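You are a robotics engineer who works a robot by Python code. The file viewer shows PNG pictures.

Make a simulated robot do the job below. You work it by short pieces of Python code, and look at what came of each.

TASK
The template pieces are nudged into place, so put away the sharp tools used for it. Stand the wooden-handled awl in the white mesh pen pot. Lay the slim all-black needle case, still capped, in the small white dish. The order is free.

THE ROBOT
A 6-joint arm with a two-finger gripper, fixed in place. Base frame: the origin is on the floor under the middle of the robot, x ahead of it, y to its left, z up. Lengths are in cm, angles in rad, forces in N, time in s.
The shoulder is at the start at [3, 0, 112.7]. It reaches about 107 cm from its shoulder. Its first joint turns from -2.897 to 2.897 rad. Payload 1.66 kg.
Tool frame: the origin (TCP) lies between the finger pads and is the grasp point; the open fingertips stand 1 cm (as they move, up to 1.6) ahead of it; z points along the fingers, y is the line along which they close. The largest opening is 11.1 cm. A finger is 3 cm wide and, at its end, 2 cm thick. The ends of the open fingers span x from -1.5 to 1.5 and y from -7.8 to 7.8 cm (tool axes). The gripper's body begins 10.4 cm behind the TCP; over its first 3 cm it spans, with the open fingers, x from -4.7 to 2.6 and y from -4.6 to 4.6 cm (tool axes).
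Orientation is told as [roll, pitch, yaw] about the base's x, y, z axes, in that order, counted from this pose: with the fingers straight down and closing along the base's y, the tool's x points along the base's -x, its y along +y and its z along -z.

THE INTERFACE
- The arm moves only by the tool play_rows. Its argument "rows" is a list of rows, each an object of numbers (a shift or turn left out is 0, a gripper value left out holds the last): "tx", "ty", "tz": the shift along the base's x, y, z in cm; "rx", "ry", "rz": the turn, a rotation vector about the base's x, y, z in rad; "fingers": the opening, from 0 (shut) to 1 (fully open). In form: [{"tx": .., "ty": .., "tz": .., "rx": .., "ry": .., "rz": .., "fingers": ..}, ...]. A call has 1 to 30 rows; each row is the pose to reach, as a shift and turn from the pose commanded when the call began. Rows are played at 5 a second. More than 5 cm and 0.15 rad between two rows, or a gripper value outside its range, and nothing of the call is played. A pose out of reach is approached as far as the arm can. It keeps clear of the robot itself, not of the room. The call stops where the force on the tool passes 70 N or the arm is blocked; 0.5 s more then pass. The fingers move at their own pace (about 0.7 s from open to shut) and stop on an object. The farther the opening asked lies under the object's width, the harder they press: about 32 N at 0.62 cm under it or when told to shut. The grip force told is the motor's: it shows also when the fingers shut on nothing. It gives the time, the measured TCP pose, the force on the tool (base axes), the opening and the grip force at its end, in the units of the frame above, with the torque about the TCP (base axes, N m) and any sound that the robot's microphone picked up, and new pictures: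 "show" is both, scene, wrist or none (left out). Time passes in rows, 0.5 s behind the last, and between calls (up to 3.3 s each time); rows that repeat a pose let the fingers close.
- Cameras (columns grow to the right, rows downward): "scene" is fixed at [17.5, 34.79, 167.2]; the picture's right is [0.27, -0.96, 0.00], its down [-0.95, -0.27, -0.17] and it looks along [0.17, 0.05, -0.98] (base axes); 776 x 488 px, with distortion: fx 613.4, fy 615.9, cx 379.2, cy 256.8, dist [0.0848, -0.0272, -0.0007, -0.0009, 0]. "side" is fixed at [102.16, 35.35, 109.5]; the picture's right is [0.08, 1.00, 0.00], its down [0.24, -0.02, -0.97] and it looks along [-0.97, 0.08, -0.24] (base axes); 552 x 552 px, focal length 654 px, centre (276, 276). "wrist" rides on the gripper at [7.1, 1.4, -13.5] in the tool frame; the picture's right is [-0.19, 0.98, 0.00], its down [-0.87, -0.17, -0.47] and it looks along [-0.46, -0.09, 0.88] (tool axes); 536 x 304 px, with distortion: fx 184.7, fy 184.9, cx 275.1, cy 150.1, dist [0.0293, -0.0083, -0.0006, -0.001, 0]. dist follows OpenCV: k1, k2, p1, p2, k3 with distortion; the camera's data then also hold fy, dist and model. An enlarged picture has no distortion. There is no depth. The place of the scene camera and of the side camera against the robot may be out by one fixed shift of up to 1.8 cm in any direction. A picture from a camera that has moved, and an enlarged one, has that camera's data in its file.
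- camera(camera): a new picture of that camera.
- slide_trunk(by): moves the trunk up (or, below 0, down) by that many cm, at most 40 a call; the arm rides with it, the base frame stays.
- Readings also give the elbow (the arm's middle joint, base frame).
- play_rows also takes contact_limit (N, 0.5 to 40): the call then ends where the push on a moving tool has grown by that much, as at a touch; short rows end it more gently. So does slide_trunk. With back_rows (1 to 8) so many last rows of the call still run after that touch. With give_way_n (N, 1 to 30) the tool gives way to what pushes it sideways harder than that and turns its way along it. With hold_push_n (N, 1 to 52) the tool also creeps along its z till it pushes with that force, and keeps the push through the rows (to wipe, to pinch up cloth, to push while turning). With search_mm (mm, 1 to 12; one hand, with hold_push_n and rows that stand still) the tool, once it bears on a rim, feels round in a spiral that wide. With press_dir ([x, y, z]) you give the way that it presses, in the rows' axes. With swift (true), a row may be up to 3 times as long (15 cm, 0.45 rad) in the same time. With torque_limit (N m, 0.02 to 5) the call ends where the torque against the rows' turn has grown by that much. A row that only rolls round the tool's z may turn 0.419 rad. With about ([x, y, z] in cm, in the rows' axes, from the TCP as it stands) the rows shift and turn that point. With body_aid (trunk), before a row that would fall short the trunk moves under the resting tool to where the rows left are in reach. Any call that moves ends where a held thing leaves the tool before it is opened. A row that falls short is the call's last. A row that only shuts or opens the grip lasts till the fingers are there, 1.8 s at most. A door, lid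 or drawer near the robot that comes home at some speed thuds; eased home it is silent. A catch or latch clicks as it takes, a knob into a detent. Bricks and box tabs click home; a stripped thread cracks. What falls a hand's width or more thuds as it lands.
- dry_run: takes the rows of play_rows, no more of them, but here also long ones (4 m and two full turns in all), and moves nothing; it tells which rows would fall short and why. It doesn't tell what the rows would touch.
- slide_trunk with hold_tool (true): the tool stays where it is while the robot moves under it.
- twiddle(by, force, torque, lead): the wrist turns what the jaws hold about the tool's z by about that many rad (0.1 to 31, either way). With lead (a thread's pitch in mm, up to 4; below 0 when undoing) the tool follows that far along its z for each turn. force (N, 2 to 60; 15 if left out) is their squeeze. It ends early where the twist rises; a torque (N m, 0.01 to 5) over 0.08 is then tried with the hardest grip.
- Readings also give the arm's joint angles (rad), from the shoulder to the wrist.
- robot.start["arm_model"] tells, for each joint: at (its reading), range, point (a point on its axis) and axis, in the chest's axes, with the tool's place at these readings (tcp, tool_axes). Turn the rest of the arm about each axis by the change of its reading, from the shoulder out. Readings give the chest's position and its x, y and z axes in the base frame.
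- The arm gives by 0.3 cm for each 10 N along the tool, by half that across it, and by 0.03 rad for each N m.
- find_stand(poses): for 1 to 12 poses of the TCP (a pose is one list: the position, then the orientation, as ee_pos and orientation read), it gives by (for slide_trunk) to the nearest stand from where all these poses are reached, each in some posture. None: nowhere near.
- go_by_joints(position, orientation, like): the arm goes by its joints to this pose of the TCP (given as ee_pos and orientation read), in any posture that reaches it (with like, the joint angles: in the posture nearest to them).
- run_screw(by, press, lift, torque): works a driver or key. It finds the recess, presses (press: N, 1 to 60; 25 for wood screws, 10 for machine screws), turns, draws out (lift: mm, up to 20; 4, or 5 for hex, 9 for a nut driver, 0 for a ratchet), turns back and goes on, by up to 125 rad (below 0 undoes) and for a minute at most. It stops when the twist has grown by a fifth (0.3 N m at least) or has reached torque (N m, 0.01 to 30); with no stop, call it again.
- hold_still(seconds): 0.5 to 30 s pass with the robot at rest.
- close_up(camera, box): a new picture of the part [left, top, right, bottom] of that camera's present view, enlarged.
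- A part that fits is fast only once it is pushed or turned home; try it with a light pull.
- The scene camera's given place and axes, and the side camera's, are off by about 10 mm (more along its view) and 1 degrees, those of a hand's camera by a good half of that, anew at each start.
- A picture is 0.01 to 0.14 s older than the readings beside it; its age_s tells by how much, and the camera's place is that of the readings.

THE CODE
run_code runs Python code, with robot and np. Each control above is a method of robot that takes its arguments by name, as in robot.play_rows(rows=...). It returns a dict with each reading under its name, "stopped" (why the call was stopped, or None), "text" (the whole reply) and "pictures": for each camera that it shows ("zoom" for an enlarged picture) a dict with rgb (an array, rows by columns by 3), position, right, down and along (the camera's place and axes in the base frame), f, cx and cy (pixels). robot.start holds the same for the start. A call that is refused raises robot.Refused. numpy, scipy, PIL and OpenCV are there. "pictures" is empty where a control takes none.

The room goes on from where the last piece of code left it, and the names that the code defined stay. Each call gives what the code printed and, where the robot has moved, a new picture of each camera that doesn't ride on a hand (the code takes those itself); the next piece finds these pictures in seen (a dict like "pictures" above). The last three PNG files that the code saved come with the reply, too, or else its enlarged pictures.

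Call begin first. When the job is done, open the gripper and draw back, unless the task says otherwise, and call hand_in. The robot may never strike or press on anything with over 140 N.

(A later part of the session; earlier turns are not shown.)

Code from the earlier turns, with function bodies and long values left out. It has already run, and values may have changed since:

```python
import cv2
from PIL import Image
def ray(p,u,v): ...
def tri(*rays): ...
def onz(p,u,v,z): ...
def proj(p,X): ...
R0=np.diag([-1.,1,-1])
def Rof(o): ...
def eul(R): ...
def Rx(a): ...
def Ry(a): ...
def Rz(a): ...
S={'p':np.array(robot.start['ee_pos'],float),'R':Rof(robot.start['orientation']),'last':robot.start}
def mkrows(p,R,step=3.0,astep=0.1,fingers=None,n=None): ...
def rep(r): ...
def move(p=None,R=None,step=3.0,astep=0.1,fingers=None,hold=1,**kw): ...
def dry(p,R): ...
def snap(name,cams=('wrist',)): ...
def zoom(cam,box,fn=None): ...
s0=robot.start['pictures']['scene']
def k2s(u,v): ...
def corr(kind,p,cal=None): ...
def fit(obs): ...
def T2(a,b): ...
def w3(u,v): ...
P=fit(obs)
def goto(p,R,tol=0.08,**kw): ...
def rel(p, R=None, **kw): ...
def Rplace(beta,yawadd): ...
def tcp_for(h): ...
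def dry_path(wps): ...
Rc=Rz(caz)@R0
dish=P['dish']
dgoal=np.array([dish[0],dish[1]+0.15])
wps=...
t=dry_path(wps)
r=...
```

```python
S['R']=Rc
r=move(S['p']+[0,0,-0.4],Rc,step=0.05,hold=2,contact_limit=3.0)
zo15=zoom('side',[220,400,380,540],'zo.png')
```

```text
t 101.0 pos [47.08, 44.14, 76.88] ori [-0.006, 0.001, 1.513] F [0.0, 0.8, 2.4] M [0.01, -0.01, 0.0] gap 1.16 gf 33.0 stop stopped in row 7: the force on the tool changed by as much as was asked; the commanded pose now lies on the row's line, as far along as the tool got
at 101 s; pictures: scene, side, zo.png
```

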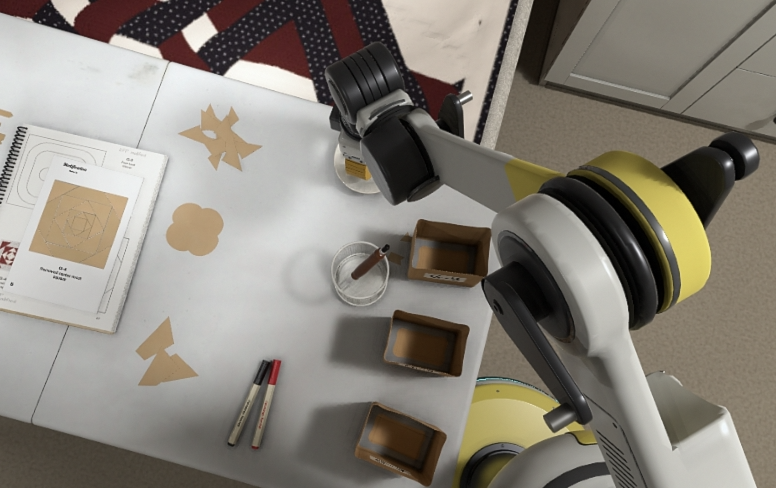

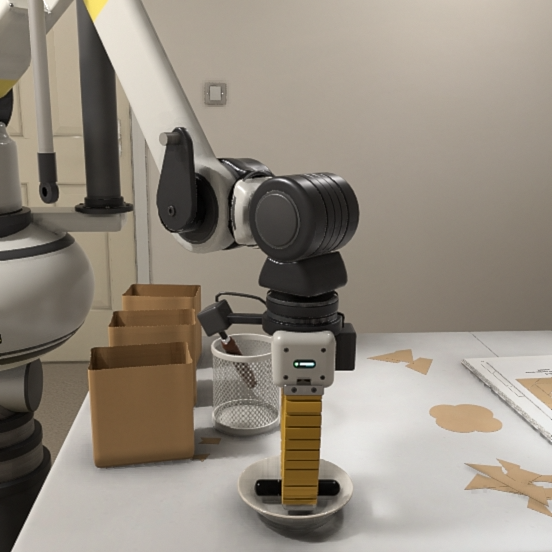

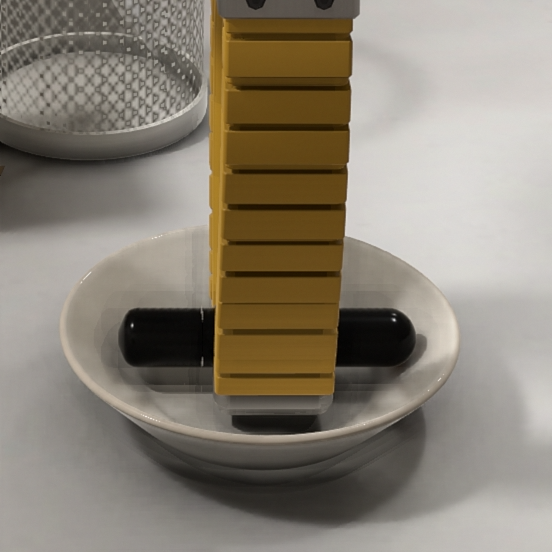

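```python
S['R']=Rc
r=robot.play_rows(rows=[{'fingers':f} for f in (0.10,0.10,0.14,0.14,0.18,0.18,0.22,0.22,0.22)]);S['last']=r;rep(r)
zn16=zoom('wrist',[180,40,370,220],'zn.png')
r=move(S['p']+[0,0,0.8],Rc,step=0.2,hold=0)
r=move(S['p']+[0,0,1.5],Rc,step=0.4,hold=0,fingers=0.28)
r=move(S['p']+[0,0,5],Rc,step=1.0,hold=2)
zn17=zoom('wrist',[180,40,370,220],'zn2.png')
zo17=zoom('side',[220,400,380,540],'zo.png')
```

```text
t 103.5 pos [47.1, 44.27, 76.74] ori [-0.006, 0.001, 1.513] F [0.0, -0.2, -0.2] M [0.0, -0.01, -0.01] gap 2.52 gf 2.1 stop None
t 104.6 pos [46.97, 44.15, 77.54] ori [-0.006, 0.001, 1.513] F [0.0, -0.3, 0.1] M [0.03, 0.03, 0.01] gap 2.52 gf 1.7 stop None
t 105.7 pos [46.94, 44.2, 79.08] ori [-0.006, 0.001, 1.513] F [-0.8, 0.3, 0.0] M [0.03, -0.01, 0.01] gap 3.21 gf 2.4 stop None
t 107.3 pos [46.96, 44.2, 84.06] ori [-0.006, 0.003, 1.513] F [0.3, -0.5, 0.3] M [0.02, 0.01, 0.0] gap 3.21 gf 2.1 stop None
at 107 s; pictures: scene, side, zn.png, zn2.png, zo.png
```

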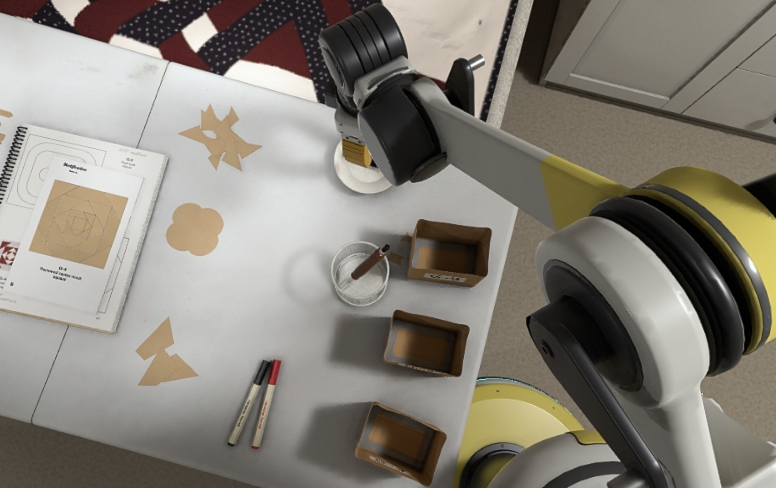

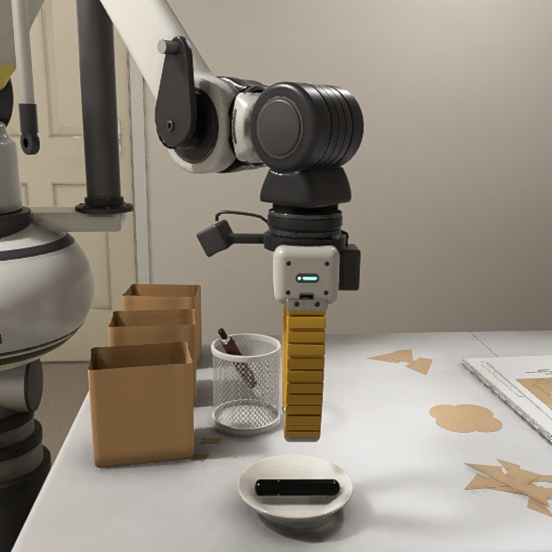

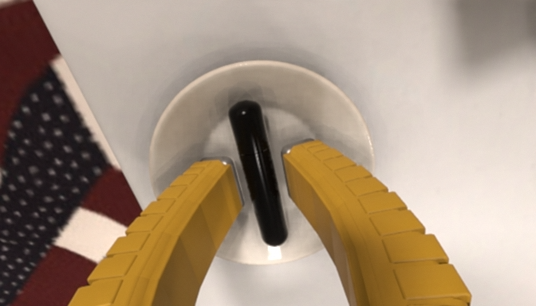

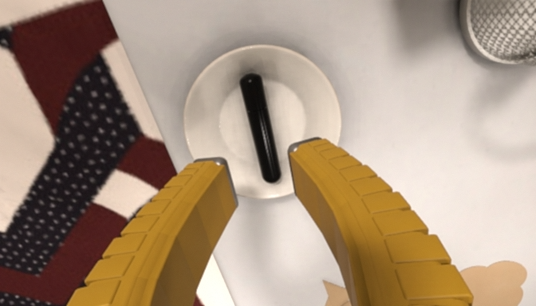

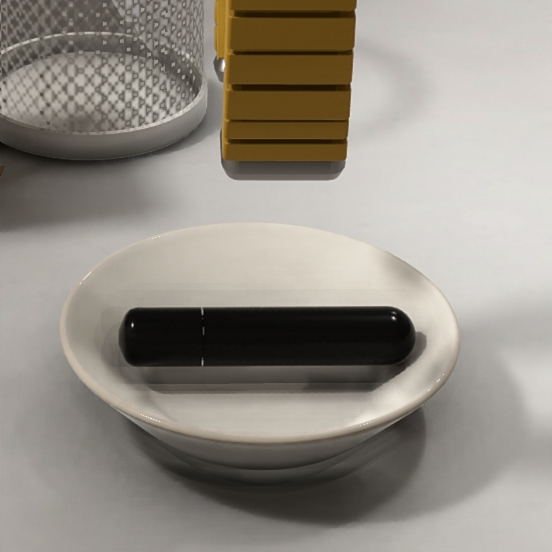

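```python
wps=[([46,43,108],Rc),([39.1,22.5,108.8],R0)]
t=dry_path(wps);print(t)
move(wps[0][0],Rc,step=2.5,hold=0)
move(hold=3,fingers=1.0)
if t.startswith('every'): move(*wps[1],step=2.5,hold=2)
r=robot.hold_still(seconds=3); rep(r)
zA=zoom('scene',[290,110,450,320],'zA.png')
zB=zoom('side',[180,310,380,540],'zB.png')
s1=robot.camera(camera='scene')['pictures']['scene']
d=np.abs(cv2.GaussianBlur(s1['rgb'],(3,3),0).astype(int)-cv2.GaussianBlur(s0['rgb'],(3,3),0).astype(int)).max(2)
Image.fromarray(np.clip(d*3,0,255).astype(np.uint8)).save('zC.png')
```

```text
every row is in reach
t 109.7 pos [46.1, 43.11, 108.01] ori [-0.006, 0.001, 1.513] F [-0.6, 0.6, 0.1] M [0.0, 0.04, 0.05] gap 3.21 gf 1.9 stop None
t 111.5 pos [46.1, 43.11, 108.0] ori [-0.006, 0.001, 1.513] F [-0.1, 0.2, -0.2] M [0.05, 0.03, 0.0] gap 11.05 gf 0.1 stop None
t 115.1 pos [39.05, 22.45, 108.71] ori [0.005, -0.001, -0.001] F [-0.7, 0.0, -0.3] M [-0.01, 0.03, 0.01] gap 11.05 gf 0.1 stop None
t 118.1 pos [39.03, 22.45, 108.72] ori [0.003, -0.001, 0.0] F [0.0, -0.4, -1.0] M [0.01, 0.0, 0.02] gap 11.01 gf 0.1 stop None
at 118 s; pictures: scene, side, zA.png, zB.png, zC.png
```

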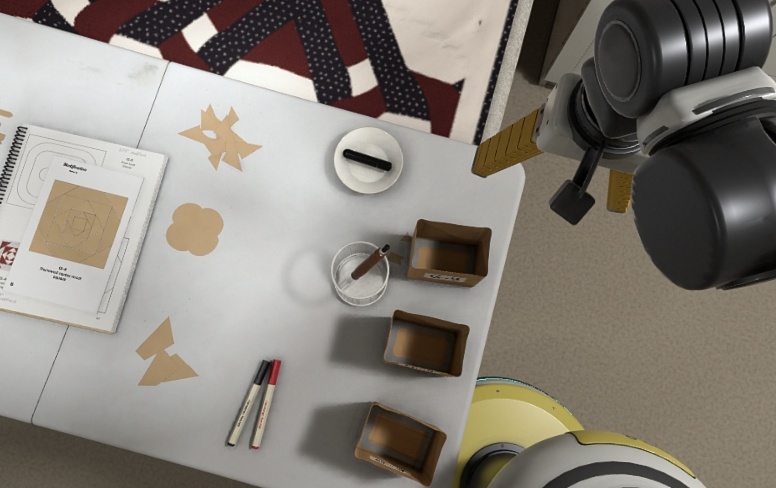

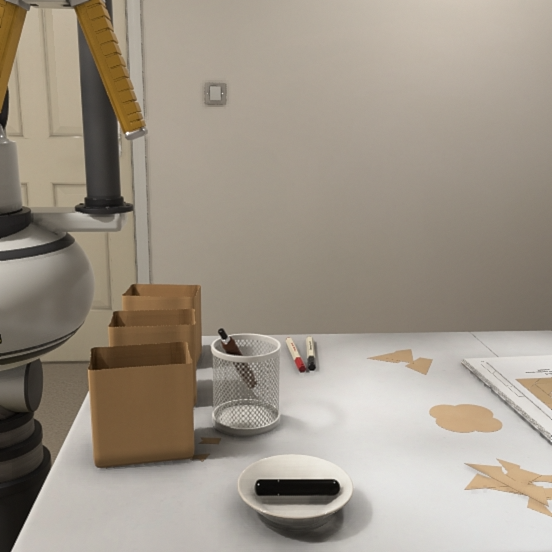

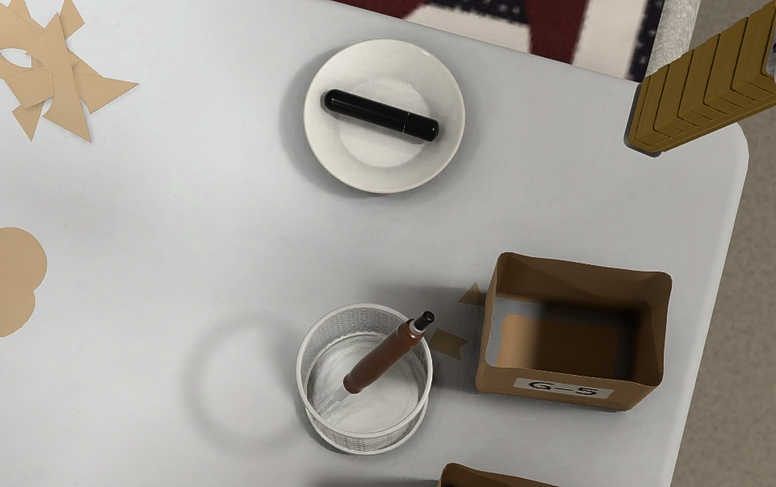

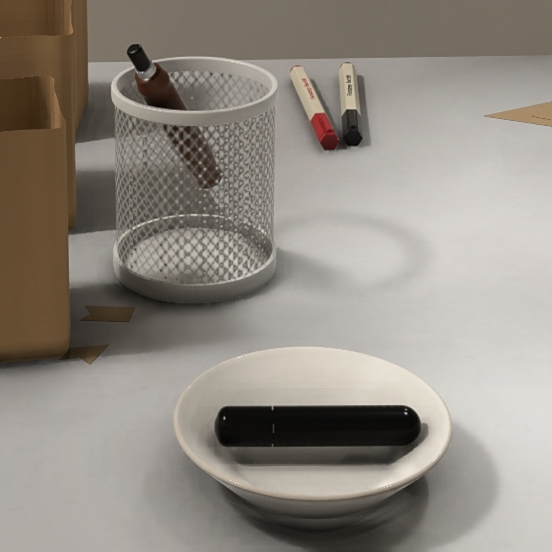

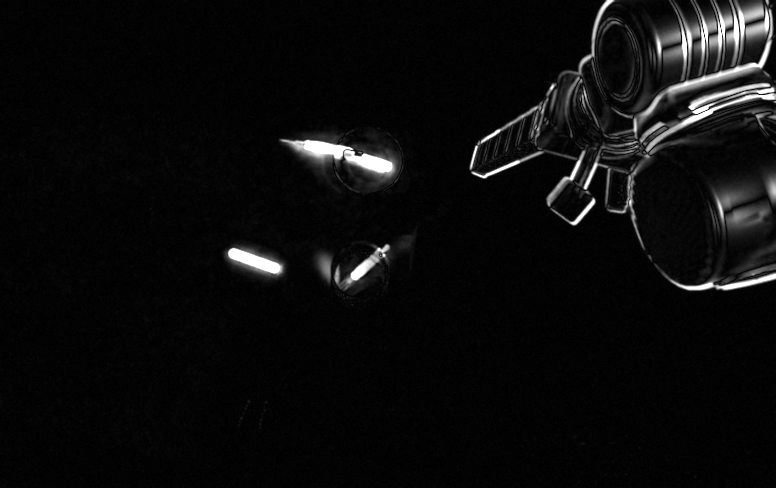

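Request:
hand_in()

```text
Handed in.
```

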